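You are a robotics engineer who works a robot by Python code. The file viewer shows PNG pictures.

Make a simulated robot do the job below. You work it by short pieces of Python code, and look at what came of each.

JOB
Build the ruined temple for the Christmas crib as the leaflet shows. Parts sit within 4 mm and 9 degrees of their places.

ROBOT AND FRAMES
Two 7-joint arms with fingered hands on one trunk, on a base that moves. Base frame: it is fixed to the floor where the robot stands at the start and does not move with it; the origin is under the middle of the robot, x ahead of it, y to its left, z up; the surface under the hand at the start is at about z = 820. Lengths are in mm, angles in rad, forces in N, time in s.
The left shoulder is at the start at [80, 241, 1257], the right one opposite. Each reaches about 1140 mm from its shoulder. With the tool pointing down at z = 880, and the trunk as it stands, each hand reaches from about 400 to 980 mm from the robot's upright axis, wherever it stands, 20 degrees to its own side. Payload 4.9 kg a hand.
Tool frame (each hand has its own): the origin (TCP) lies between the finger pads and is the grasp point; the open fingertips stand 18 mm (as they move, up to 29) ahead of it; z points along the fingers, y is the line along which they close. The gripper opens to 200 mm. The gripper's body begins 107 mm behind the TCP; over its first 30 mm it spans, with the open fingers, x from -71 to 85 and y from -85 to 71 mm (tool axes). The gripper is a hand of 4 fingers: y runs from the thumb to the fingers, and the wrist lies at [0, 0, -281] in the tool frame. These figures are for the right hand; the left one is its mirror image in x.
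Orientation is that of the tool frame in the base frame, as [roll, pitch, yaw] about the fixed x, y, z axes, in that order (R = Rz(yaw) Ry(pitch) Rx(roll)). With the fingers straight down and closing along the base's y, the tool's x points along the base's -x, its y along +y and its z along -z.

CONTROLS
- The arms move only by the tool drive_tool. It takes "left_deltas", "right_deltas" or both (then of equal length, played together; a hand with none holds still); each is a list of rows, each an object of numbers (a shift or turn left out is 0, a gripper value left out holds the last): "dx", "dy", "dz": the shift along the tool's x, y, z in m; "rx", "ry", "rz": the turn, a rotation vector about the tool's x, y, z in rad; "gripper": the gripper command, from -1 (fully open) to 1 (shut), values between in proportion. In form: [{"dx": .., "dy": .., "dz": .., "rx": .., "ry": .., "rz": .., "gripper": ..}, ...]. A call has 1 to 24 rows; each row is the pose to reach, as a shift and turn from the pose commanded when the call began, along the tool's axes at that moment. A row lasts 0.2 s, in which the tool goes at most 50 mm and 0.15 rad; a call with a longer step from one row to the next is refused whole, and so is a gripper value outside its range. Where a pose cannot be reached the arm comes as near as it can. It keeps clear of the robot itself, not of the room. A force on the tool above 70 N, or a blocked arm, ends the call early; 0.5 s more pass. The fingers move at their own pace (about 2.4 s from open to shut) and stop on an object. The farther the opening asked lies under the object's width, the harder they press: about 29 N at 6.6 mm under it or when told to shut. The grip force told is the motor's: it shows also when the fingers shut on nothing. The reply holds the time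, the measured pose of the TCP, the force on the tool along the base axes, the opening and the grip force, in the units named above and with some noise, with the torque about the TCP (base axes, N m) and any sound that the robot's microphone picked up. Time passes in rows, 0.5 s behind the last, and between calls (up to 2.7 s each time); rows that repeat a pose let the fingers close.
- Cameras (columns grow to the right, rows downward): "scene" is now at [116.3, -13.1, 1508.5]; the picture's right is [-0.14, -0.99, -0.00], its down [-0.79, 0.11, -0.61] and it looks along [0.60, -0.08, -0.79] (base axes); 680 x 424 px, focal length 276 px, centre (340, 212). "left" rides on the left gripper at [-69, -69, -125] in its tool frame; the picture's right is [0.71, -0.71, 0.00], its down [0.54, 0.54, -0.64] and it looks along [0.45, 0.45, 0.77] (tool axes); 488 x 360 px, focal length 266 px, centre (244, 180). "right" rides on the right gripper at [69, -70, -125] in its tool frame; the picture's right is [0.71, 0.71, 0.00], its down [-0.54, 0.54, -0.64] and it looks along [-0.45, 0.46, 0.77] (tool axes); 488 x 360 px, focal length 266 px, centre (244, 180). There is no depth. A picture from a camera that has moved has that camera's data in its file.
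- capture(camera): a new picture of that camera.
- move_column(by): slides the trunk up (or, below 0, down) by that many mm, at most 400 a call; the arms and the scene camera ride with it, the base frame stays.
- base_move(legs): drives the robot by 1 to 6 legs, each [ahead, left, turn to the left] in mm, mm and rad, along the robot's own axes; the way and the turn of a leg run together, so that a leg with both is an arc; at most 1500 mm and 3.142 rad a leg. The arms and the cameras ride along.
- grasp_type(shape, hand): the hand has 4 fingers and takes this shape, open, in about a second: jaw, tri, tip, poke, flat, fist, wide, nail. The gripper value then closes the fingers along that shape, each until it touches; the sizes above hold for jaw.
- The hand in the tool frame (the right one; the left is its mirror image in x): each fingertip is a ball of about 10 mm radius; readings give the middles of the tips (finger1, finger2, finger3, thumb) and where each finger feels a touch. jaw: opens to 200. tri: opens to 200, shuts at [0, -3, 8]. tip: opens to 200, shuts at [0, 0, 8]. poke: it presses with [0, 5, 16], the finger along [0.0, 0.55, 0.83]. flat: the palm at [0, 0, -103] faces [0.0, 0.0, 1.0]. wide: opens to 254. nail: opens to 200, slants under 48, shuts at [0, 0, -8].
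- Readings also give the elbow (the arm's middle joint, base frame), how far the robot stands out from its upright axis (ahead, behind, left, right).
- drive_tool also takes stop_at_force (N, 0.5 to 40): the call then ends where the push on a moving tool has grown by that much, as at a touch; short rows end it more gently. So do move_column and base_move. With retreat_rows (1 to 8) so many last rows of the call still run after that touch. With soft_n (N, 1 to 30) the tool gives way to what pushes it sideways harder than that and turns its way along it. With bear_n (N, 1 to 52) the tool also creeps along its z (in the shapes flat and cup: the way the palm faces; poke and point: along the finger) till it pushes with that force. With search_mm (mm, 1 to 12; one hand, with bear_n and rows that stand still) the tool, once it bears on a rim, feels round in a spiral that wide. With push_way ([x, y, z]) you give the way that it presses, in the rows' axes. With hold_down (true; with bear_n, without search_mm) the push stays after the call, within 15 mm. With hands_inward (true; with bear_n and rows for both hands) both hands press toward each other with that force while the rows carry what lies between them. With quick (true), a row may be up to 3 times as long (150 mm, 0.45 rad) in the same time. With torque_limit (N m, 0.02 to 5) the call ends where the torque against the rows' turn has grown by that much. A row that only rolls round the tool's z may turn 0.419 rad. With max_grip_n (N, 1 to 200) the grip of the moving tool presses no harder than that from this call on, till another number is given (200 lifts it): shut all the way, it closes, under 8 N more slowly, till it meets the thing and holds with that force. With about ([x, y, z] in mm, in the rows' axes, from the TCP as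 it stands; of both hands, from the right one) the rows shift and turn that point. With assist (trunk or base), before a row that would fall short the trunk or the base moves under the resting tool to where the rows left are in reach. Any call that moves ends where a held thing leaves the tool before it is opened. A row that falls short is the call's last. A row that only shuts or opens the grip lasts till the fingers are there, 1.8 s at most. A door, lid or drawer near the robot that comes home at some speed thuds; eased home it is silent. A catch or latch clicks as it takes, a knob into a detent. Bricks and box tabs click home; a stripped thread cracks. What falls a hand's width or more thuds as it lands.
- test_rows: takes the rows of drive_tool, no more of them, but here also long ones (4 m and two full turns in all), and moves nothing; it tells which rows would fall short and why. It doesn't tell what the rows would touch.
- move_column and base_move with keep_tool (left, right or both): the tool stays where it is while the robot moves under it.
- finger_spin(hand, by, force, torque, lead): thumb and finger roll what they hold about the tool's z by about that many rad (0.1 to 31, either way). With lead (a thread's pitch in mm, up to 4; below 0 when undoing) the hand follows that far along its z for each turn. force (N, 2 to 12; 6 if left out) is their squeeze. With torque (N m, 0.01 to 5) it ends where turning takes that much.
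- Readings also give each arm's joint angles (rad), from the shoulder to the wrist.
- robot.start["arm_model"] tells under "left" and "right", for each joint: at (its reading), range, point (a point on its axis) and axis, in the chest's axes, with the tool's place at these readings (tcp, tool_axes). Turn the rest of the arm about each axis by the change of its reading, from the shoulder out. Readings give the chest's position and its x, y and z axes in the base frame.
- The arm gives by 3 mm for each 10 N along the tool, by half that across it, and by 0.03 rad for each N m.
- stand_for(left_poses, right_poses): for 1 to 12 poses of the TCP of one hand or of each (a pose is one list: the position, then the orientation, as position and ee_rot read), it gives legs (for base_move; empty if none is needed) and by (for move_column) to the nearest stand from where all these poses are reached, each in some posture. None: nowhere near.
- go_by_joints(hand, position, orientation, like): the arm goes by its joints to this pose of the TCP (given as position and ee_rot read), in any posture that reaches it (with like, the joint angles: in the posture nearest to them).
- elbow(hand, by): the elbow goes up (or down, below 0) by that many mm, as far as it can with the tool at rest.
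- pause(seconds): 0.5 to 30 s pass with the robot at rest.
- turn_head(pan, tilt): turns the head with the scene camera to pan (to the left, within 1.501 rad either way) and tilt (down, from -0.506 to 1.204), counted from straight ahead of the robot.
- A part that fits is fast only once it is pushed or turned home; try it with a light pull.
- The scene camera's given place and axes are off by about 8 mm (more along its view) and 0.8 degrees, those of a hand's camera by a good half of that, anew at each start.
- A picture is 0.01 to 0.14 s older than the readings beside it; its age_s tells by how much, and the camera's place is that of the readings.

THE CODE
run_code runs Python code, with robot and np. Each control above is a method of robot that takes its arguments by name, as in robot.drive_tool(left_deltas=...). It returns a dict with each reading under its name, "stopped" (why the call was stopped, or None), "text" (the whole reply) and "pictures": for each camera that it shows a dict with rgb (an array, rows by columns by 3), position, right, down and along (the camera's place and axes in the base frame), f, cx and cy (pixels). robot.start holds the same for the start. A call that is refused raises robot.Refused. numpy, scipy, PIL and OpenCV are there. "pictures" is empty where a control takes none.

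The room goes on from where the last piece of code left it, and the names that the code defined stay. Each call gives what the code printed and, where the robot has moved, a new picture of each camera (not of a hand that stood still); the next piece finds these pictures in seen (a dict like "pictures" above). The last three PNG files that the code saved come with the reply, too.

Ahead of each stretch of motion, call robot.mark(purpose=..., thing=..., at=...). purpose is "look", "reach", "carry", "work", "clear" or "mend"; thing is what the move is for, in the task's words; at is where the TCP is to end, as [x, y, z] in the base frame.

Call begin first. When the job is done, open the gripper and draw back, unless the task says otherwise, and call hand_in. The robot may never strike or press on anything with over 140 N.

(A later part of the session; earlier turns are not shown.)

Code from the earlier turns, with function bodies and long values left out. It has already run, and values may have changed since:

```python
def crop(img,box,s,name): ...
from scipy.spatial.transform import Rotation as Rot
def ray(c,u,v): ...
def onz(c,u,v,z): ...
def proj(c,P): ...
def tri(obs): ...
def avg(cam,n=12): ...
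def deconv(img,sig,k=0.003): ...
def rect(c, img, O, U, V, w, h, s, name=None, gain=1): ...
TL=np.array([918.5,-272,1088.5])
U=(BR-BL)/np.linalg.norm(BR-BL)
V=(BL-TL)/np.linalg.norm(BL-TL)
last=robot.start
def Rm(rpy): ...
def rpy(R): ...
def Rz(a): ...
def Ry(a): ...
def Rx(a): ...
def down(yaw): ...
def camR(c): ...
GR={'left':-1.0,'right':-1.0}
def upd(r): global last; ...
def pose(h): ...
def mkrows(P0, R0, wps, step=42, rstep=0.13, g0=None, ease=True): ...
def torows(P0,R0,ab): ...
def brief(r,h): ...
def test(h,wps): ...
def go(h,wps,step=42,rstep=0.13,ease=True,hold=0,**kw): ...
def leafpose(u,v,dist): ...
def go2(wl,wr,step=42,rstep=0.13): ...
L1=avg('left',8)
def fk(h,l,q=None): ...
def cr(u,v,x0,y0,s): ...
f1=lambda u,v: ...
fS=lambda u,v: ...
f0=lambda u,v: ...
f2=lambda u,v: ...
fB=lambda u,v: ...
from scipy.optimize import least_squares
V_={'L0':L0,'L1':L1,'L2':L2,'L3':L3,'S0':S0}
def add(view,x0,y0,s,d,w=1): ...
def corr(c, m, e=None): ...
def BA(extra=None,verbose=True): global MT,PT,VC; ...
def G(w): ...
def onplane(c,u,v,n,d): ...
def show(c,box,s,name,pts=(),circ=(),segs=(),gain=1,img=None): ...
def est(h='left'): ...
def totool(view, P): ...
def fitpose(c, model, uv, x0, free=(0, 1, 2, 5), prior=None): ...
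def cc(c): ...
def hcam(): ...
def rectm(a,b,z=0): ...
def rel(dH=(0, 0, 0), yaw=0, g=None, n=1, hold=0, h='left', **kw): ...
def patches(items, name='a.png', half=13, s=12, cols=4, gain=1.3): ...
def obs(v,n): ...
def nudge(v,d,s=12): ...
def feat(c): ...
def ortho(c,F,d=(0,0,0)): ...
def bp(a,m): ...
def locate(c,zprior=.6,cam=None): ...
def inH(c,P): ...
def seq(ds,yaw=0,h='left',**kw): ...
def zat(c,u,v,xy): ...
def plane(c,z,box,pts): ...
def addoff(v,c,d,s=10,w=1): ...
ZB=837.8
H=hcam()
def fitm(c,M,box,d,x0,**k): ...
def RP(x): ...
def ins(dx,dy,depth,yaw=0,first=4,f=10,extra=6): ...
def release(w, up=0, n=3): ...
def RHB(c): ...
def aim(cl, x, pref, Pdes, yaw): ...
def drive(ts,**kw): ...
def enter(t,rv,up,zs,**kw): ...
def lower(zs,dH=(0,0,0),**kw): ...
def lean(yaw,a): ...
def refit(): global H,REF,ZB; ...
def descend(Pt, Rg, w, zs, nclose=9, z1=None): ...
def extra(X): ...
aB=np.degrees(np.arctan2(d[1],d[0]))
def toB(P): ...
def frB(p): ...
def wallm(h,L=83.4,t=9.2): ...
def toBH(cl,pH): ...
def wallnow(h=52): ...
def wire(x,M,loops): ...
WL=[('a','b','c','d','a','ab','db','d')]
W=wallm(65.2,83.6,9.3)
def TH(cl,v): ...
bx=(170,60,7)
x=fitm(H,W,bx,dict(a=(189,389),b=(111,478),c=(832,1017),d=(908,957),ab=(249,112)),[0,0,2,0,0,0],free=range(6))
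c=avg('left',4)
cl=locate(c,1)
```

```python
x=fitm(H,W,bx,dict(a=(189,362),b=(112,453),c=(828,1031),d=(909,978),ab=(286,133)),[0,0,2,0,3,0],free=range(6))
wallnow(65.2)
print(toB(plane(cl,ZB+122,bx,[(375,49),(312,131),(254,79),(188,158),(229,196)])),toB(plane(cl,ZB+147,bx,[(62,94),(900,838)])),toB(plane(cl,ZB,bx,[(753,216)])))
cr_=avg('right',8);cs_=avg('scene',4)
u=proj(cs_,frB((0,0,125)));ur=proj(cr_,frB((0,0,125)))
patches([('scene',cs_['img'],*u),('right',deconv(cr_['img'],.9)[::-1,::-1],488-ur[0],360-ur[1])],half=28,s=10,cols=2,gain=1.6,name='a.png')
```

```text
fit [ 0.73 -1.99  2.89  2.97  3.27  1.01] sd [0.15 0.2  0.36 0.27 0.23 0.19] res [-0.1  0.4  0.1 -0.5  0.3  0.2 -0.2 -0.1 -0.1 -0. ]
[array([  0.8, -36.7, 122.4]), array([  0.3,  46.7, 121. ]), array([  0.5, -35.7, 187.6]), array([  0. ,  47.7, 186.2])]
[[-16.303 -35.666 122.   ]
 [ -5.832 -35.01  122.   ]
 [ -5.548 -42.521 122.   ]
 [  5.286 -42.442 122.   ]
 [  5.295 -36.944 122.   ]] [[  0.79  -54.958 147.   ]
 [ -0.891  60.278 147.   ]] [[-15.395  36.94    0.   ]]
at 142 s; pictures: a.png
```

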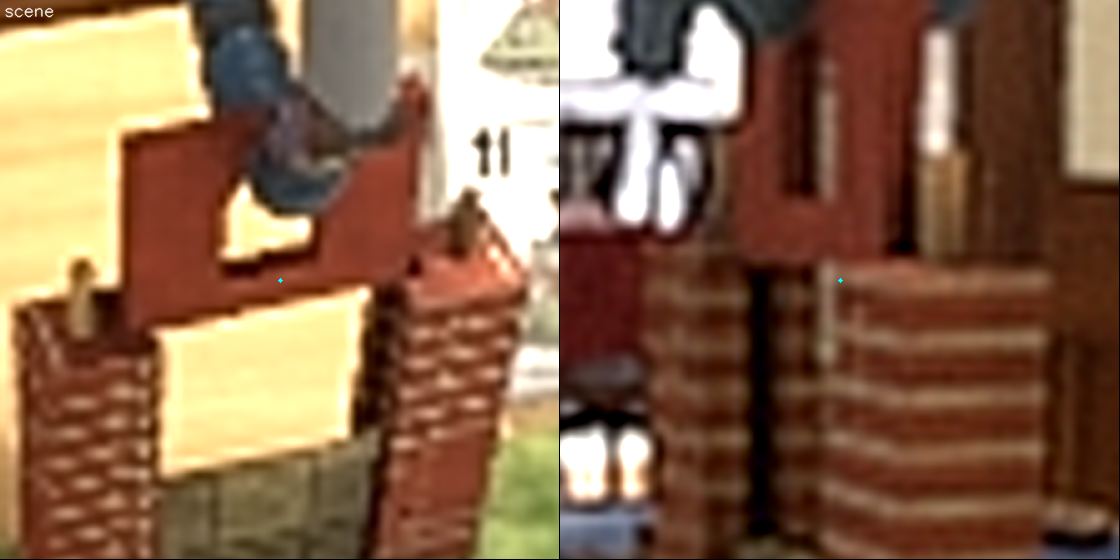

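```python
robot.mark(purpose='work',thing='red window wall into the grooves',at=[690,-189,958])
r=drive([(TH(cl,v),(0,0,0)) for v in[(-.5,-1,-1),(-.7,-1.5,-3),(-.7,-2.5,-5),(-.7,-3.5,-7),(-.7,-4.3,-9),(-.7,-4.5,-10),(-.7,-4.5,-10)]])
c=avg('left',4);cl=locate(c,1);wallnow(65.2)
show(c,(170,60,330,220),5,'a.png',gain=1.6,segs=wire(x,W,WL))
```

```text
t 143.5 stop None left [688.5, -187.6, 1017.0] [ -2.55  -4.3  -84.03] F [0.0, -0.8, -0.7] T [0.0, -0.04, 0.0] w 19.9 g 24.3 {'left_touch': [None, [0.3, 3.1, 5.3], None, [-0.6, -7.4, 4.2]]}
locate [ 0.49 -0.81 -0.69] n 26289 ncc 0.91
[array([ -0.6, -40.7, 113. ]), array([ -1.1,  42.7, 111.6]), array([ -1. , -39.6, 178.2]), array([ -1.4,  43.8, 176.8])]
at 144 s; pictures: scene, left, a.png
```

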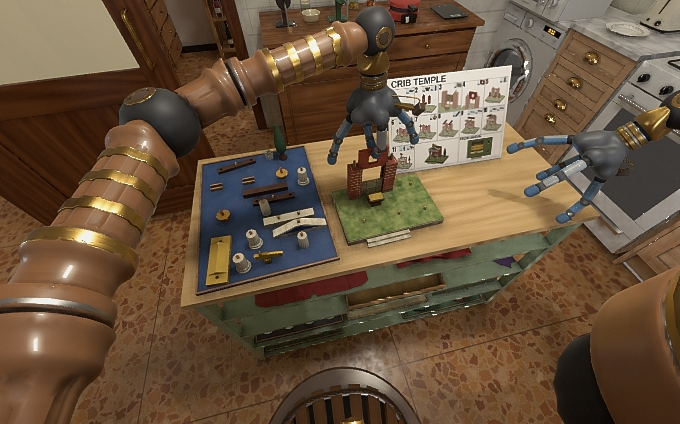

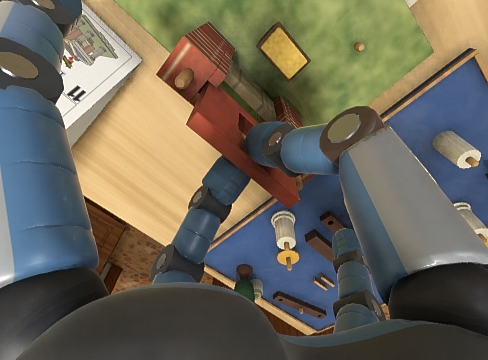

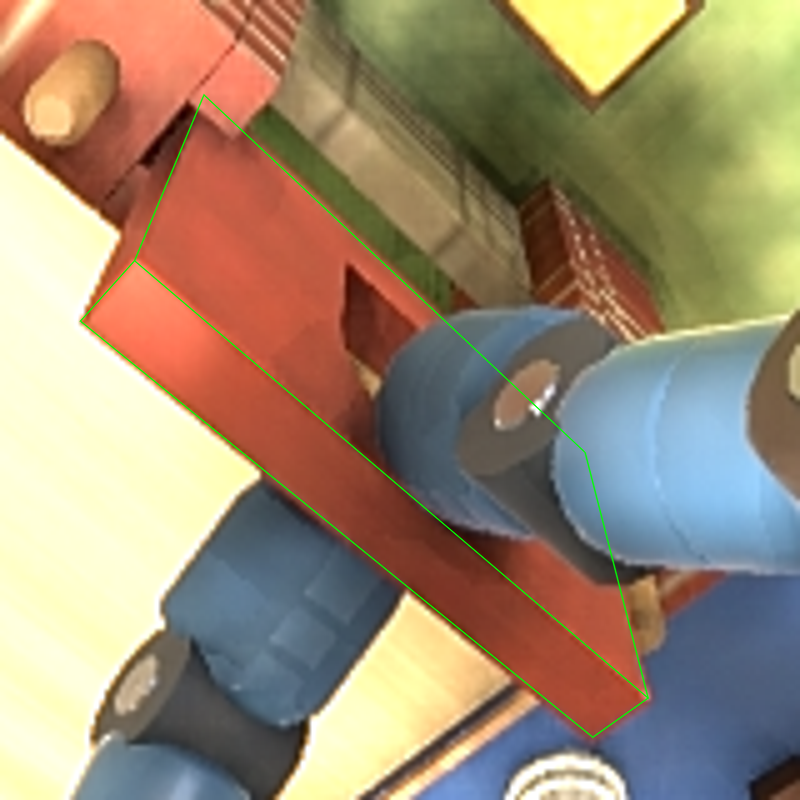

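```python
r=drive([(TH(cl,(.5,-1.1,-z)),(0,0,0)) for z in(5,13,22,31,40,48,54,58,61,63,63,63)])
c=avg('left',4);cl=locate(c,1);wallnow(65.2)
show(c,(130,40,350,260),4,'a.png',gain=1.6,segs=wire(x,W,WL))
```

```text
t 146.0 stop None left [689.1, -189.0, 957.9] [ -2.55  -4.35 -84.03] F [-0.3, 0.4, 7.2] T [-0.03, 0.01, 0.0] w 20.0 g 23.8 {'left_mean force': [-0.12, 0.37, 6.26], 'left_touch': [None, [-0.5, 3.0, 3.0], None, [0.5, -6.5, 4.5]], 'right_mean force': [-0.02, -0.45, 0.25]}
locate [ 1.25 -0.   -1.34] n 23655 ncc 0.9
[array([  0. , -42.6,  53.7]), array([-0.3, 40.8, 52.1]), array([ -0.4, -41.4, 118.9]), array([ -0.6,  42. , 117.3])]
at 146 s; pictures: scene, left, a.png
```

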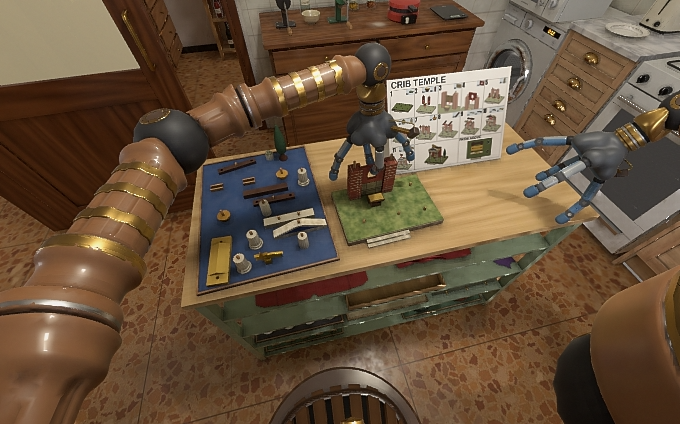

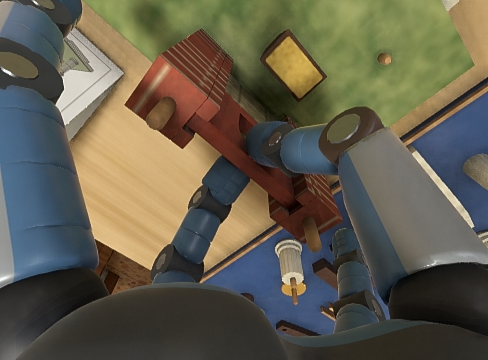

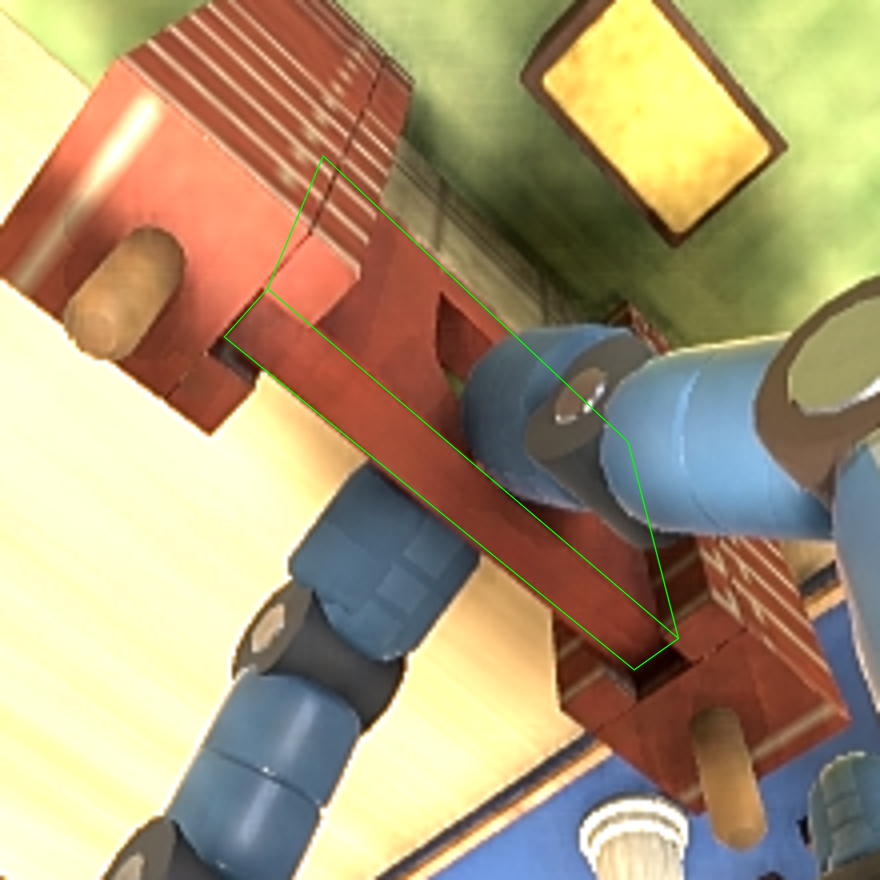

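```python
refit()
def t3(*o): return tri([(VC[v],)+cr(u,w,*b) for v,b,u,w in o])
b1=(60,0,4);bS=(185,115,6);b0=(160,0,4)
for n,o in dict(star=[('L1',b1,1275,315),('L0',b0,818,196),('S0',bS,428,845)],tail=[('L1',b1,1113,108),('S0',bS,592,822)],
  pedL1=[('L1',b1,955,318),('S0',bS,538,730)],pedL2=[('L1',b1,895,372),('S0',bS,530,692)],cyp=[('L3',b1,678,898),('L1',b1,215,762),('S0',bS,592,255)],stub=[('L3',b1,772,910),('L1',b1,270,868),('S0',bS,505,218)],
  colAtop=[('L1',b1,1351,421),('L0',b0,723,302)],colBtop=[('L1',b1,1082,487),('L0',b0,684,61)],drumAtop=[('L1',b1,738,608),('S0',bS,472,527)],capAtop=[('L1',b1,354,676),('L3',b1,519,804)],capBtop=[('L3',b1,506,177),('S0',bS,231,600)]).items(): print(n,*t3(*o))
for n in 'colA colB colC drumA drumB capA capB ped c1 c2 c3 cy'.split(): print(n,PT[n].round(1),toB(PT[n]).round(1))
show(L1,(320,10,430,130),8,'a.png',gain=1.3)
```

```text
L [-1.171  4.614 -1.204  0.465 -0.164  0.006] sd [0.455 0.82  1.    0.07  0.081 0.078]
S [-1.367 -3.636 -2.031 -0.034 -0.081  0.622] sd [2.693 2.756 2.182 0.184 0.176 0.117]
L0 [-0.045 -0.443  0.572 -0.008  0.01   0.003] rms 0.17 []
L1 [ 0.124  0.308  1.214 -0.014 -0.035  0.028] rms 0.4 [('red3', [-0.2, 1.0]), ('red4', [0.4, 1.3]), ('st2', [-1.0, 0.1]), ('pA4', [-1.2, 0.6])]
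L10 [ 0.412 -0.138 -0.616 -0.013  0.002 -0.015] rms 0.46 []
L11 [-0.128 -0.79  -0.932  0.017  0.014  0.013] rms 0.28 []
L2 [-0.265  0.249  0.846 -0.009 -0.008  0.012] rms 0.13 []
L3 [ 0.177  0.089  0.599 -0.004 -0.008  0.012] rms 0.37 [('red1', [-1.5, 0.0]), ('st1', [-1.1, 0.2])]
L4 [-0.07  -0.033  0.06   0.002  0.007 -0.003] rms 0.54 [('st2', [-0.5, -1.4])]
L5 [-1.098 -0.229 -0.649  0.018 -0.017 -0.02 ] rms 0.22 []
L7 [ 0.288  0.801 -0.893  0.018  0.001 -0.002] rms 0.14 []
L8 [ 0.202 -0.551 -0.839 -0.013  0.029 -0.022] rms 0.23 []
L9 [ 0.179  0.748  0.887  0.014 -0.003 -0.01 ] rms 0.36 []
S0 [ 0.049  0.023  0.066  0.002 -0.    -0.002] rms 0.31 [('capB', [-1.2, -0.6])]
star [492.792 158.611 874.663] [array([-0.8, -0.6]), array([0.2, 0.4]), array([-0.4, -0.1])]
tail [502.348  89.64  858.855] [array([-0.1, -0.3]), array([-0.1, -0. ])]
pedL1 [563.944 115.734 845.684] [array([-0. , -0.1]), array([-0., -0.])]
pedL2 [588.086 119.688 843.089] [array([0. , 0.1]), array([0.1, 0. ])]
cyp [916.091  83.961 830.189] [array([0.2, 0.4]), array([ 0.5, -0.4]), array([ 0. , -0.1])]
stub [928.408 130.45  854.52 ] [array([ 0.1, -0.3]), array([0.2, 0.6]), array([0.4, 0.1])]
colAtop [488.634 198.864 881.809] [array([-0.8,  0.1]), array([0.2, 0.6])]
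colBtop [558.417 168.876 882.89 ] [array([ 0.1, -0. ]), array([-0. , -0.1])]
drumAtop [670.654 142.173 874.117] [array([0., 0.]), array([0., 0.])]
capAtop [820.406  88.22  843.264] [array([ 0.3, -0.2]), array([0.1, 0.3])]
capBtop [666.46  268.946 845.114] [array([-0. , -0.2]), array([ 0., -0.])]
colA [487.6 198.3 891.3] [-154.9  409.9   48.5]
colB [558.2 169.3 891.4] [-88.1 372.9  48.6]
colC [784.2  18.  891.4] [118.9 196.5  48.6]
drumA [668.9 140.7 888.5] [ 18.5 331.7  45.7]
drumB [534.6  34.  888.3] [-127.2  241.3   45.4]
capA [819.8  87.8 868.5] [162.4 261.7  25.6]
capB [666.8 267.1 868.4] [ 31.1 457.5  25.6]
ped [586.3  40.9 878.9] [-75.  242.1  36.1]
c1 [ 576.2 -148.5  854.8] [-106.9   55.1   12. ]
c2 [ 588.6 -257.8  854.9] [-107.2  -54.9   12. ]
c3 [ 593.  -340.8  854.9] [-112.3 -137.8   12. ]
cy [ 697.8 -328.7  854.9] [  -6.9 -137.9   12.1]
at 146 s; pictures: a.png
```

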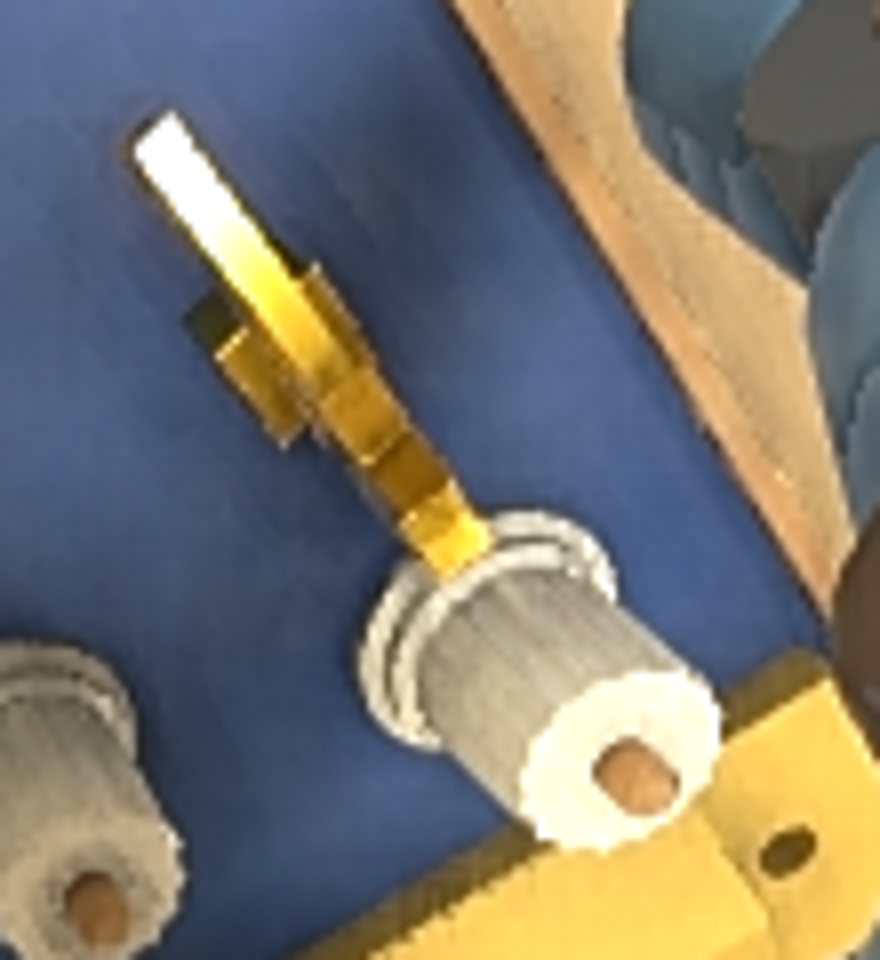

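```python
ZT=827.3
def cyl(p,r,z0,z1):
    a=np.linspace(0,2*np.pi,max(8,int(r*2)),endpoint=False);o=[np.c_[p[0]+r*np.cos(a),p[1]+r*np.sin(a),a*0+z] for z in np.linspace(z0,z1,max(2,int((z1-z0)/4)+1))]
    o+=[np.c_[p[0]+q*np.cos(a),p[1]+q*np.sin(a),a*0+z1] for q in np.arange(0,r,4)];return np.vstack(o)
def box(p,yaw,a,b,z0,z1):
    g=np.stack(np.meshgrid(*[np.linspace(l,h,max(2,int((h-l)/3.5)+1)) for l,h in((-a/2,a/2),(-b/2,b/2),(z0,z1))],indexing='ij'),-1).reshape(-1,3)
    g=g[(np.abs(g[:,0])>a/2-.1)|(np.abs(g[:,1])>b/2-.1)|(g[:,2]>z1-.1)];return g@Rz(yaw).T+[p[0],p[1],0]
def az(d): return float(np.degrees(np.arctan2(d[1],d[0])))
def mcol(p,z): return np.vstack([cyl(p,19,z,z+10),cyl(p,14.5,z,z+54),cyl(p,4,z+54,z+64)])
def mdrum(p,z): return np.vstack([cyl(p,13.5,z,z+51),cyl(p,4,z+51,z+61)])
def mcap(p,z): return np.vstack([cyl(p,19,z+8,z+16),cyl(p,4,z+16,z+41)])
def mbeam(a,b,z): m=(a+b)/2;return np.vstack([box(m,az(b-a),130,20,z,z+11),cyl(m,4,z,z+22)])
mean=lambda *n:np.mean([PT[k] for k in n],0)
OB={n:mcol(PT[n],ZT) for n in('colA','colB','colC')};OB.update({n:mdrum(PT[n],ZT) for n in('drumA','drumB')});OB.update({n:mcap(PT[n],ZT) for n in('capA','capB')})
OB['beamA']=mbeam(PT['bAh1'],PT['bAh2'],ZT);OB['beamB']=mbeam(PT['bBh1'],PT['bBh2'],ZT)
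OB['rear']=box(mean('rb1','rb2','rb3','rb4'),az(PT['rb2']-PT['rb3']),144,22,ZT,ZT+16)
OB['arch']=np.vstack([box(mean('ar1','ar2','ar3','ar4'),az(PT['ar2']-PT['ar3']),151,26,ZT,ZT+18)]+[cyl(PT[n],4,ZT,ZT+29) for n in('arp1','arp2')])
g=box(PT['ped'],97.5,152,26,ZT,ZT+42);s=np.abs((g-PT['ped'])@Rz(97.5)[:,0]);g[:,2]=np.minimum(g[:,2],ZT+42-s*.33);OB['ped']=np.vstack([g,cyl(PT['ped'],6,ZT+40,ZT+52)])
OB['roof']=np.vstack([box(mean('roof1','roof2'),1.6,143,54,ZT,ZT+11),box(mean('roof1','roof2'),1.6,92,30,ZT,ZT+22)])
OB['comet']=np.vstack([box((497,125),98,76,9,ZT+18,ZT+48),box((497,130),98,22,22,ZT,ZT+18)])
OB['cyp']=cyl((916,84),18,ZT,ZT+125);OB['stub']=cyl((928,130.5),14,ZT,ZT+30)
OB['holders']=np.vstack([box((798,305.5),97,36,20,ZT,ZT+12),box((811,201.5),97,36,20,ZT,ZT+12)])
for k,sg in(('pierL',1),('pierR',-1)): OB[k]=np.vstack([box(frB((0,sg*53.3,0)),aB-90,31.5,35,ZB,ZB+122),cyl(frB((0,sg*55,0)),4,ZB+122,ZB+147)])
OB['wall']=box(frB((0,0,0)),aB-90,9.3,84,ZB,ZB+117.5);OB['manger']=box(PT['pm'],aB-90,28.5,47.5,ZB,ZB+32)
LF=np.array([TL+U*u+V*v for u in np.arange(0,420,6) for v in np.arange(0,300,6)]);OB['leaflet']=LF
def caps(shape,w,shut=False):
    rt=w/2+9;C=[]
    for i,(a,b) in enumerate(((1,0),(-1,0),(0,1),(0,-1))):
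        if shape!='jaw' and i<2: ch=[(58,-105),(123,4) if shut else (146,-12)]
        elif rt>75: ch=[(58,-105),(rt+3,8)]
        elif shape=='nail': ch=[(58,-105),(60+.45*rt,-48),(rt+24,-16),(rt+4,-2)]
        else: ch=[(58,-105),(59+.45*rt,-46),(rt+20,-9),(rt+3,8)]
        for p,q in zip(ch[:-1],ch[1:]): C.append(((a*p[0],b*p[0],p[1]),(a*q[0],b*q[0],q[1]),12.5))
    C+=[((-50,0,-128),(50,0,-128),26),((0,-50,-128),(0,50,-128),26),((0,0,-150),(0,0,-280),46),((-69,-69,-135),(-30,-30,-170),20)]
    return C
def clear(P,R,shape,w,skip=(),shut=False,top=2):
    out=[]
    for n,pts in OB.items():
        if n in skip: continue
        q=(pts-P)@R;q=q[np.linalg.norm(q[:,:2],axis=1)<210]
        if not len(q): continue
        m=1e9
        for a,b,rad in caps(shape,w,shut):
            a=np.array(a,float);d=np.array(b)-a;t=np.clip((q-a)@d/(d@d),0,1);m=min(m,np.linalg.norm(q-a-t[:,None]*d,axis=1).min()-rad)
        out.append((round(float(m),1),n))
    return sorted(out)[:top]
def scan(P,shape,w,skip,yaws=range(-180,-90,10),**k):
    print([(y,clear(np.array(P,float),down(y),shape,w,skip,top=1,**k)[0]) for y in yaws])
for n in('colA','colB','colC'): print(n);scan([*PT[n][:2],ZT+47],'jaw',54,(n,))
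for n in('c1','c2','c3'): print(n);scan([*PT[n][:2],ZB+47],'jaw',54,())
```

```text
colA
[(-180, (-12.1, 'comet')), (-170, (-10.4, 'comet')), (-160, (-7.8, 'comet')), (-150, (-1.4, 'comet')), (-140, (4.9, 'comet')), (-130, (1.6, 'colB')), (-120, (-4.6, 'colB')), (-110, (-6.2, 'colB')), (-100, (-5.6, 'comet'))]
colB
[(-180, (-0.9, 'comet')), (-170, (-2.4, 'comet')), (-160, (-1.6, 'comet')), (-150, (0.7, 'comet')), (-140, (4.3, 'comet')), (-130, (1.6, 'colA')), (-120, (-4.7, 'colA')), (-110, (-6.1, 'colA')), (-100, (-2.2, 'colA'))]
colC
[(-180, (17.0, 'rear')), (-170, (16.0, 'rear')), (-160, (16.6, 'rear')), (-150, (17.9, 'rear')), (-140, (20.1, 'rear')), (-130, (14.9, 'capA')), (-120, (11.6, 'capA')), (-110, (12.4, 'capA')), (-100, (17.5, 'capA'))]
c1
[(-180, (3.9, 'pierL')), (-170, (3.6, 'pierL')), (-160, (5.5, 'pierL')), (-150, (13.7, 'pierL')), (-140, (9.2, 'manger')), (-130, (4.4, 'manger')), (-120, (2.1, 'manger')), (-110, (4.2, 'manger')), (-100, (6.7, 'pierL'))]
c2
[(-180, (4.2, 'pierR')), (-170, (3.9, 'pierR')), (-160, (5.9, 'pierR')), (-150, (5.6, 'manger')), (-140, (2.5, 'manger')), (-130, (3.4, 'manger')), (-120, (7.8, 'manger')), (-110, (13.4, 'manger')), (-100, (7.7, 'pierR'))]
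c3
[(-180, (62.7, 'manger')), (-170, (53.7, 'pierR')), (-160, (42.4, 'pierR')), (-150, (33.8, 'pierR')), (-140, (29.9, 'pierR')), (-130, (32.2, 'pierR')), (-120, (39.6, 'pierR')), (-110, (50.4, 'pierR')), (-100, (59.4, 'manger'))]
at 146 s; pictures: none, as the robot has not moved
```

```python
robot.mark(purpose='clear',thing='red window wall',at=[689,-189,1025])
r=release(34,3)
pc=PT['colC'];robot.mark(purpose='reach',thing='column foot',at=[float(pc[0]),float(pc[1]),ZT+50])
P,R=est();Rg=down(-135)
r=go('left',[(P+[0,0,55],R),(P+[5,15,72],R),((pc[0]-25,pc[1]-60,1020),down(-122)),((pc[0],pc[1],985),Rg)],step=38)
r=upd(robot.grasp_type(shape='jaw',hand='left'));GR['left']=-1
r=descend([pc[0],pc[1],ZT+50],Rg,52,[45,34,20,8,1,0],nclose=10)
c=avg('left',4);show(c,(180,80,310,220),8,'a.png',gain=1.3)
```

```text
t 147.3 stop None left [688.9, -188.8, 957.4] [ -2.67  -4.3  -83.97] F [-0.3, 0.8, -1.4] T [0.02, -0.03, -0.02] w 32.5 g 0.1 {}
t 150.0 stop None left [786.3, 17.6, 985.0] [  -0.21   -0.46 -134.97] F [-0.2, 1.3, -1.5] T [0.0, 0.03, 0.0] w 33.6 g 0.0 {}
t 154.3 stop None left [783.1, 17.5, 877.0] [   0.03   -0.06 -134.97] F [0.1, -0.3, 0.2] T [-0.01, -0.01, 0.0] w 51.4 g 0.1 {}
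[[-35.7, -0.2, 7.9], [-0.4, 36.3, 8.0], [36.3, 0.2, 8.0], [0.2, -36.8, 7.9]] [782.522  17.609 877.586]
at 154 s; pictures: scene, left, a.png
```

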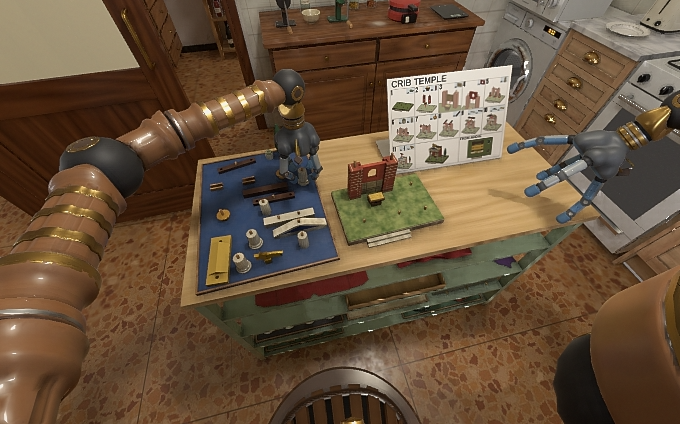

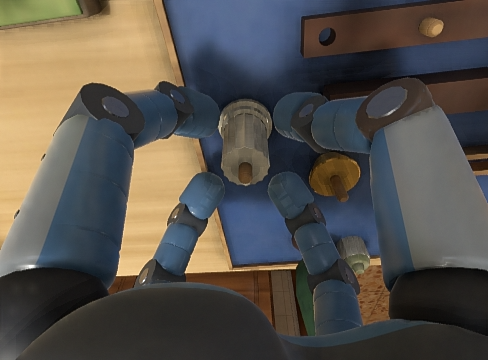

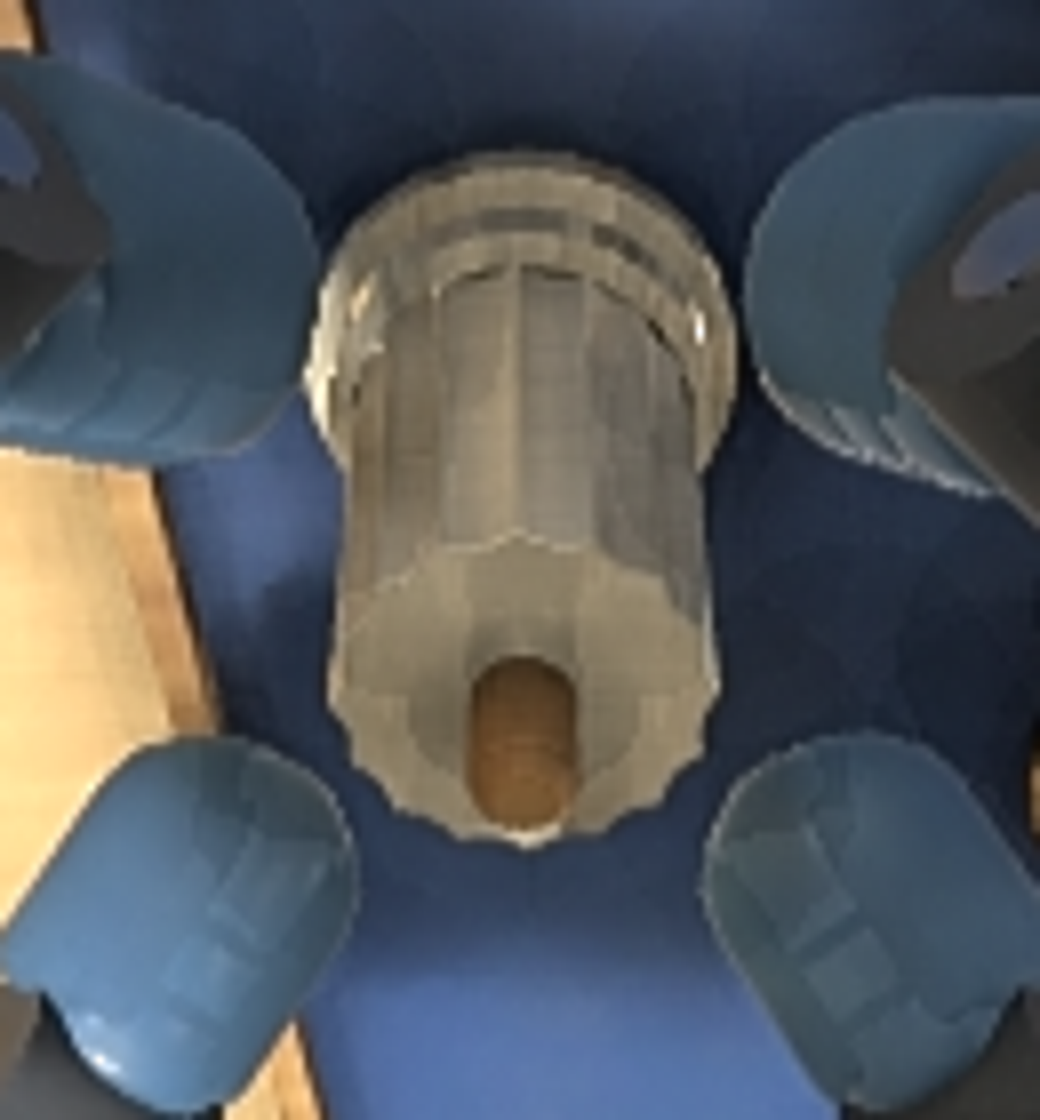

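```python
def circ(x,r,z,n=180):
    a=np.linspace(0,2*np.pi,n+1);return proj(H,np.c_[r*np.cos(a),r*np.sin(a),a*0+z]@RP(x).T+x[:3])
def dcurve(C,p):
    a=C[:-1];d=C[1:]-a;t=np.clip(((p-a)*d).sum(1)/((d*d).sum(1)+1e-12),0,1);e=p-a-t[:,None]*d;i=np.argmin((e*e).sum(1))
    return (d[i,0]*e[i,1]-d[i,1]*e[i,0])/np.linalg.norm(d[i])
def fitround(bx,circles,pts,x0,prior=(9,9,.7,4,4),tie=None):
    # circles: (radius, height, clicked points); pts: (height on the axis, clicked point); tie: (z in hand, xy) of the grip
    x0=np.array(x0,float)
    def res(v):
        x=np.r_[v,0];o=[]
        for rad,z,ps in circles:
            C=circ(x,rad,z,72);o+=[dcurve(C,np.array(cr(*p,*bx)))/.4 for p in ps]
        for z,p in pts: o+=list((proj(H,x[:3]+RP(x)@[0,0,z])-cr(*p,*bx))/.4)
        if tie is not None: o+=list(((x[:3]+RP(x)@[0,0,tie[0]-x[2]])[:2]-tie[1])/.5)
        return np.r_[o,(v-x0[:5])/np.array(prior)]
    s=least_squares(res,x0[:5]);x=np.r_[s.x,0];print('fit',x.round(2),'res',(s.fun[:-5]*.4).round(1));return x
bx=(180,80,8)
top=plane(H,4,bx,[(523,535),(327,690),(720,690),(525,848)]);print(top,top.mean(0),np.linalg.norm(top[1]-top[2])/2,np.linalg.norm(top[0]-top[3])/2)
print(plane(H,14,bx,[(523,798)]),plane(H,-50,bx,[(525,148)]),plane(H,-45,bx,[(310,360),(738,360)]))
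```

```text
[[ 11.529 -10.357   4.   ]
 [ 12.234   9.168   4.   ]
 [ -8.076 -11.128   4.   ]
 [ -8.807   9.704   4.   ]] [ 1.72  -0.653  4.   ] 14.356221931919816 14.282983053997043
[[ 0.71   0.459 14.   ]] [[ 15.095 -14.301 -50.   ]] [[ 16.278  12.036 -45.   ]
 [-11.161 -15.359 -45.   ]]
at 154 s; pictures: none, as the robot has not moved
```

```python
def grip(d,ws,n=20,yaw=0):
    d=tuple(d);r=seq([d+(G(w),) for w in ws]+[d+(1,),d+(1,)],yaw=yaw,max_grip_n=n);assert r['left_grasp_force']>.6*n;return r
r=grip((1,0,-1),(44,37,33))
pg=PT['c3'];robot.mark(purpose='carry',thing='column foot',at=[float(pg[0]),float(pg[1]),ZB+49])
P,R=est();Rg=down(-140)
path=[(P+[0,0,50],R),(P+[-40,0,88],R),((580,-50,968),Rg),((575,-150,965),Rg),((588,-310,935),Rg),((pg[0],pg[1],925),Rg),((pg[0],pg[1],912),Rg)]
def chk(path,shape,w,skip,**k):
    P,R=pose('left');ab=mkrows(P,R,[p[:2] for p in path],step=12);m=[(clear(a[0],a[1],shape,w,skip,top=1,**k) or [(999,'')])[0]+(a[0].round().tolist(),) for a in ab];print('least room',min(m));return min(m)[0]
assert chk(path,'jaw',29,('colC',))>5
r=go('left',path,step=40,hold=1)
c=avg('left',4);cl=locate(c,1);print(inH(cl,pg),est()[0]);show(c,(180,80,310,220),8,'a.png',gain=1.3)
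```

```text
t 156.4 stop None left [783.1, 16.2, 877.0] [   0.03    0.06 -134.97] F [-0.5, -0.4, 0.0] T [0.02, -0.01, 0.0] w 33.0 g 19.9 {'left_mean force': [0.14, -0.26, 0.23], 'left_touch': [[-14.7, 0.1, 5.3], [-0.1, 13.1, 5.4], [13.4, -0.2, 5.7], [0.1, -15.0, 6.0]], 'right_mean force': [0.06, 0.09, 0.0]}
least room (29.9, 'pierR', [589.0, -314.0, 934.0])
t 160.3 stop None left [591.6, -341.8, 912.0] [   0.09   -0.06 -140.29] F [0.0, 0.9, -0.9] T [0.0, 0.01, 0.02] w 33.2 g 19.5 {'left_touch': [[-13.7, 0.3, 4.7], [-0.6, 13.5, 5.0], [12.8, 0.1, 5.2], [0.1, -15.0, 5.7]]}
locate [ 0.38 -0.37 -0.8 ] n 24366 ncc 0.92
[ -0.995   0.27  -57.629] [ 591.398 -341.318  912.521]
at 160 s; pictures: scene, left, a.png
```

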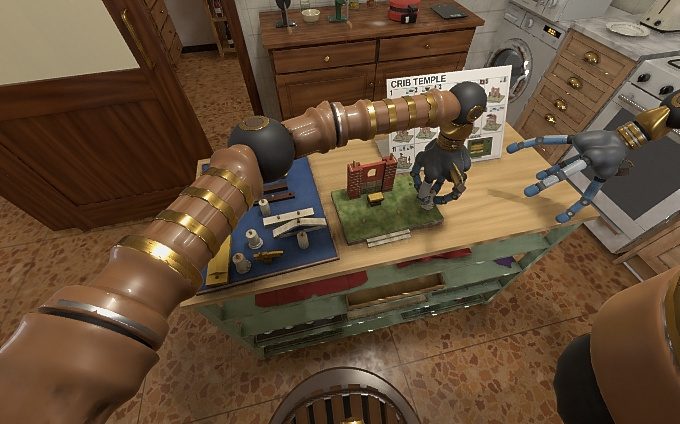

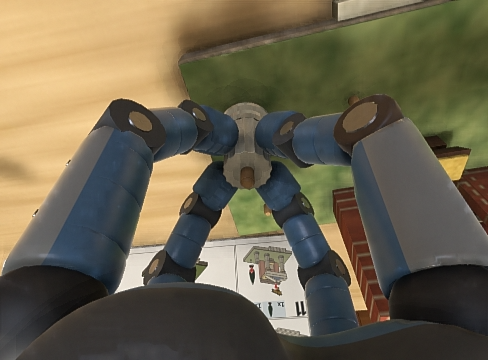

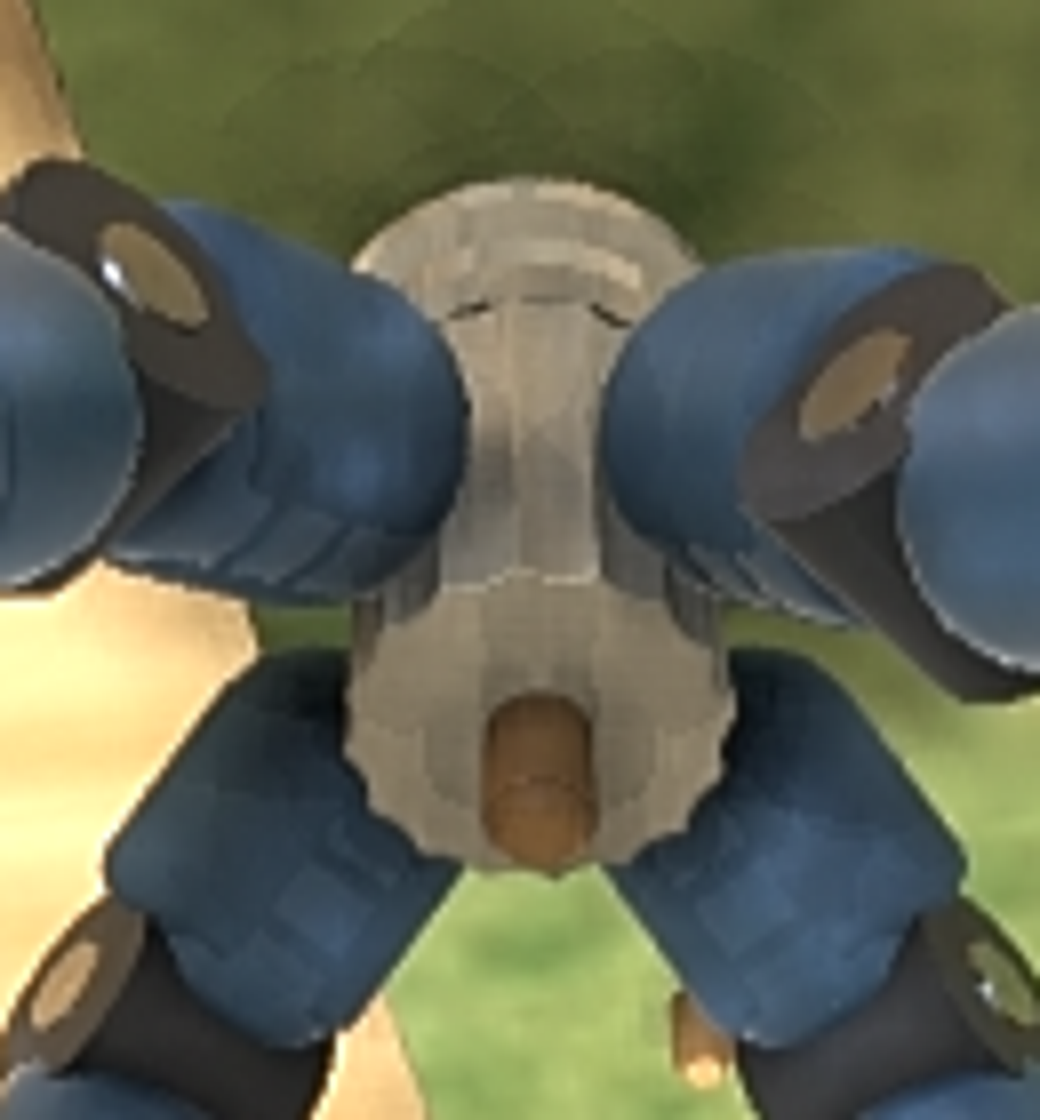

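```python
def tcen():
    T=np.array(last['left_touch'],float);return -T[:,2].mean(),np.array([-(T[0,0]+T[2,0])/2,(T[1,1]+T[3,1])/2])
x=fitround(bx,[(14.3,0,[(527,571),(343,745),(737,700),(555,879)]),(19.4,-52.3,[(530,176),(356,262),(700,268)])],[(12,(540,838))],[0,0,3.5,0,0],prior=(9,9,1.5,4,4),tie=tcen())
def aimround(cl,x,h,Pdes,tilt=.7):
    up=RHB(cl)@[0,0,1.];ax=RP(x)@[0,0,1.];rv=np.cross(ax,up)*tilt;Q=Rot.from_rotvec(rv).as_matrix()
    t=inH(cl,Pdes)-Q@(x[:3]-ax*h);print('shift',t.round(2),'turn',np.degrees(rv).round(2));return t,rv,up
def seat(cl,x,h,Pdes,depth=12,press=4.5,look=locate):
    t,rv,up=aimround(cl,x,h,Pdes);z0=-t@up
    r=enter(t,rv,up,[z for z in(z0-2,) if z>4]+[3,1,-1.5,-4.5,-4.5,-4.5])
    if r['left_mean force'][2]>3.5: print('BLOCKED');return False
    r=lower([-4,-(depth-4.5),-(depth-4.5+press/2)]+[-(depth-4.5+press)]*3);print(est()[0]);return True
robot.mark(purpose='work',thing='column foot onto its peg',at=[float(pg[0]),float(pg[1]),ZB+49])
seat(cl,x,52.3,pg)
c=avg('left',3);cl=locate(c,1);print(inH(cl,pg),x[:3]+RP(x)@[0,0,-52.3])
```

```text
fit [-0.06 -0.4   6.55  0.57 -0.7   0.  ] res [-0.4  0.   0.4  0.1  0.5 -0.4 -0.5  0.3  0.2 -0.3  0.4]
shift [ -1.2    0.59 -11.88] turn [-0.56  0.47 -0.  ]
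t 161.7 stop None left [592.5, -341.0, 894.9] [  -0.26    0.46 -140.35] F [-0.1, -0.1, -1.2] T [-0.03, -0.01, -0.01] w 33.2 g 20.0 {'left_mean force': [0.15, 0.36, 0.14], 'left_touch': [[-14.2, -0.3, 5.4], [-0.4, 12.9, 4.3], [13.1, -0.1, 5.9], [-0.1, -14.5, 5.8]], 'right_mean force': [0.24, 0.05, -0.25]}
t 163.0 stop None left [594.4, -340.5, 890.3] [  -0.15    0.46 -140.35] F [-0.9, 2.3, 15.6] T [0.03, 0.04, 0.02] w 33.8 g 20.5 {'left_mean force': [-1.92, 2.04, 15.97], 'left_touch': [[-14.6, 0.8, 5.4], [0.0, 13.8, 4.9], [13.0, 0.2, 4.8], [0.4, -14.4, 5.2]], 'right_mean force': [0.11, 0.3, 0.21]}
[ 593.509 -339.457  890.339]
locate [ 1.28 -2.46 -0.51] n 20486 ncc 0.92
[  0.774  -0.26  -34.82 ] [  0.582   0.126 -45.744]
at 163 s; pictures: scene, left
```

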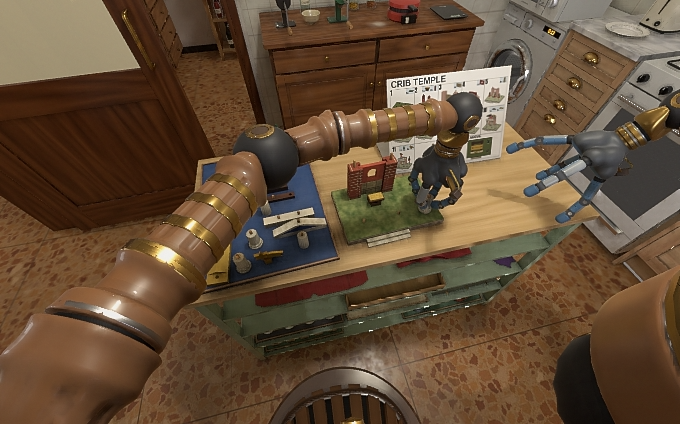

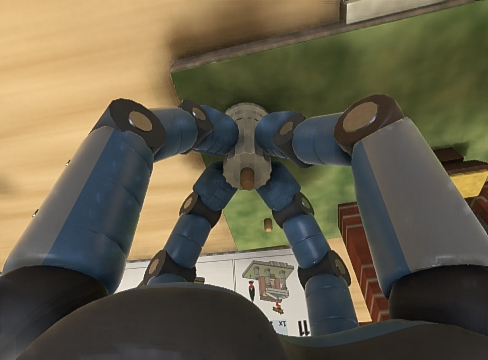

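```python
def placed(n,pts): OB.pop(n,None);OB[n+'*']=pts
placed('colC',mcol(PT['c3'],ZB))
robot.mark(purpose='clear',thing='column foot',at=[593,-340,935])
r=release(50,6.5)
pc=PT['colB'];robot.mark(purpose='reach',thing='second column foot',at=[float(pc[0]),float(pc[1]),ZT+50])
P,R=est();Rg=down(-140)
path=[(P+[0,0,30],R),(P+[-8,30,50],R),((570,-150,945),Rg),((pc[0],pc[1]-25,940),Rg),((pc[0],pc[1],920),Rg),((pc[0],pc[1],ZT+50),Rg)]
assert chk(path,'jaw',50,('colB','colC*'))>3
r=go('left',path,step=40,hold=1)
c=avg('left',4);show(c,(180,80,310,220),6,'a.png',gain=1.3,pts=[proj(cc(c),pc)]);print(inH(cc(c),pc))
```

```text
t 164.3 stop None left [592.4, -339.8, 888.4] [  -0.26    0.46 -140.35] F [0.2, 0.7, -0.9] T [-0.02, 0.0, 0.0] w 49.1 g 0.0 {}
least room (7.3, 'comet', [558.0, 169.0, 877.0])
t 168.1 stop None left [557.0, 169.4, 880.0] [   0.03    0.23 -139.78] F [0.0, -0.4, -0.3] T [0.0, 0.0, -0.02] w 50.3 g 0.1 {}
[-0.779  0.772 11.398]
at 168 s; pictures: scene, left, a.png
```

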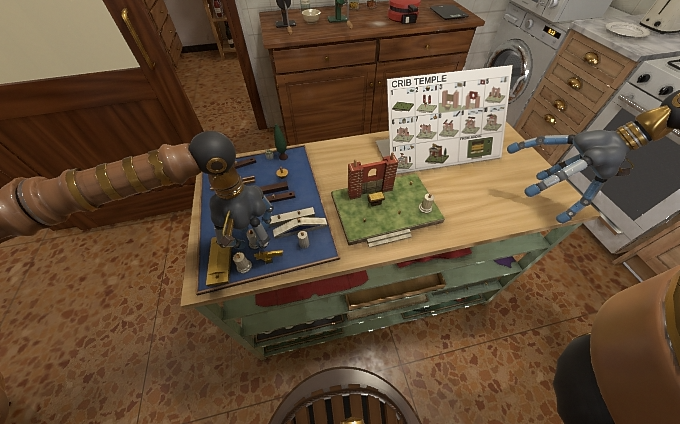

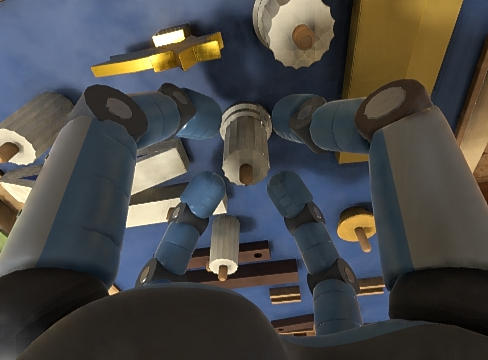

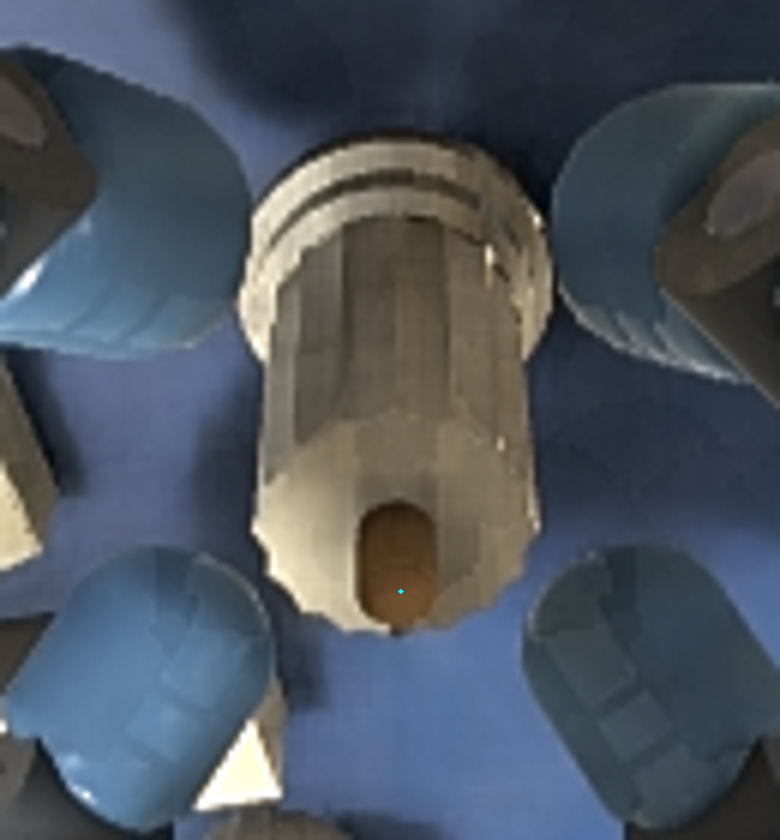

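```python
V_['L12']=c;add('L12',180,80,6,dict(colB=(397,602)))
q=plane(H,11.6,(180,80,6),[(397,602)])[0];print(q)
r=grip((q[0],q[1],-3),(44,37,33))
pg=PT['c2'];robot.mark(purpose='carry',thing='second column foot',at=[float(pg[0]),float(pg[1]),ZB+48])
P,R=est();Rg=down(-112)
print(clear(np.r_[pg[:2],ZB+47],Rg,'jaw',50))
path=[(P+[0,0,50],R),(P+[0,-15,78],R),((565,-140,958),down(-125)),((pg[0]-5,pg[1]+15,935),Rg),((pg[0],pg[1],925),Rg),((pg[0],pg[1],911),Rg)]
assert chk(path,'jaw',29,('colB',))>5
r=go('left',path,step=40,hold=1)
c=avg('left',4);cl=locate(c,1);print(inH(cl,pg),est()[0]);show(c,(200,90,290,200),8,'a.png',gain=1.3)
```

```text
[-1.321  1.837 11.6  ]
t 170.0 stop None left [558.3, 167.1, 877.3] [   0.03    0.23 -139.78] F [0.1, -0.2, 0.2] T [-0.02, -0.01, -0.01] w 36.1 g 20.2 {'left_mean force': [0.03, -0.08, 0.07], 'left_touch': [[-12.9, -0.8, 5.1], [0.7, 13.4, 5.7], [15.1, -2.8, 5.4], [0.8, -16.5, 5.6]], 'right_mean force': [0.27, 0.08, 0.18]}
[(13.1, 'manger'), (13.9, 'colC*')]
least room (17.7, 'colA', [558.0, 167.0, 883.0])
t 173.5 stop None left [588.6, -257.1, 910.3] [  -0.21   -0.11 -112.28] F [-0.2, 0.7, -0.2] T [0.02, -0.02, 0.04] w 35.4 g 20.1 {'left_touch': [[-12.8, -1.0, 5.4], [0.7, 13.4, 4.4], [15.0, -1.9, 4.5], [0.6, -16.7, 5.3]]}
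locate [ 0.61 -0.77  0.06] n 21033 ncc 0.9
[  1.091   0.317 -54.786] [ 588.398 -256.584  909.908]
at 173 s; pictures: scene, left, a.png
```

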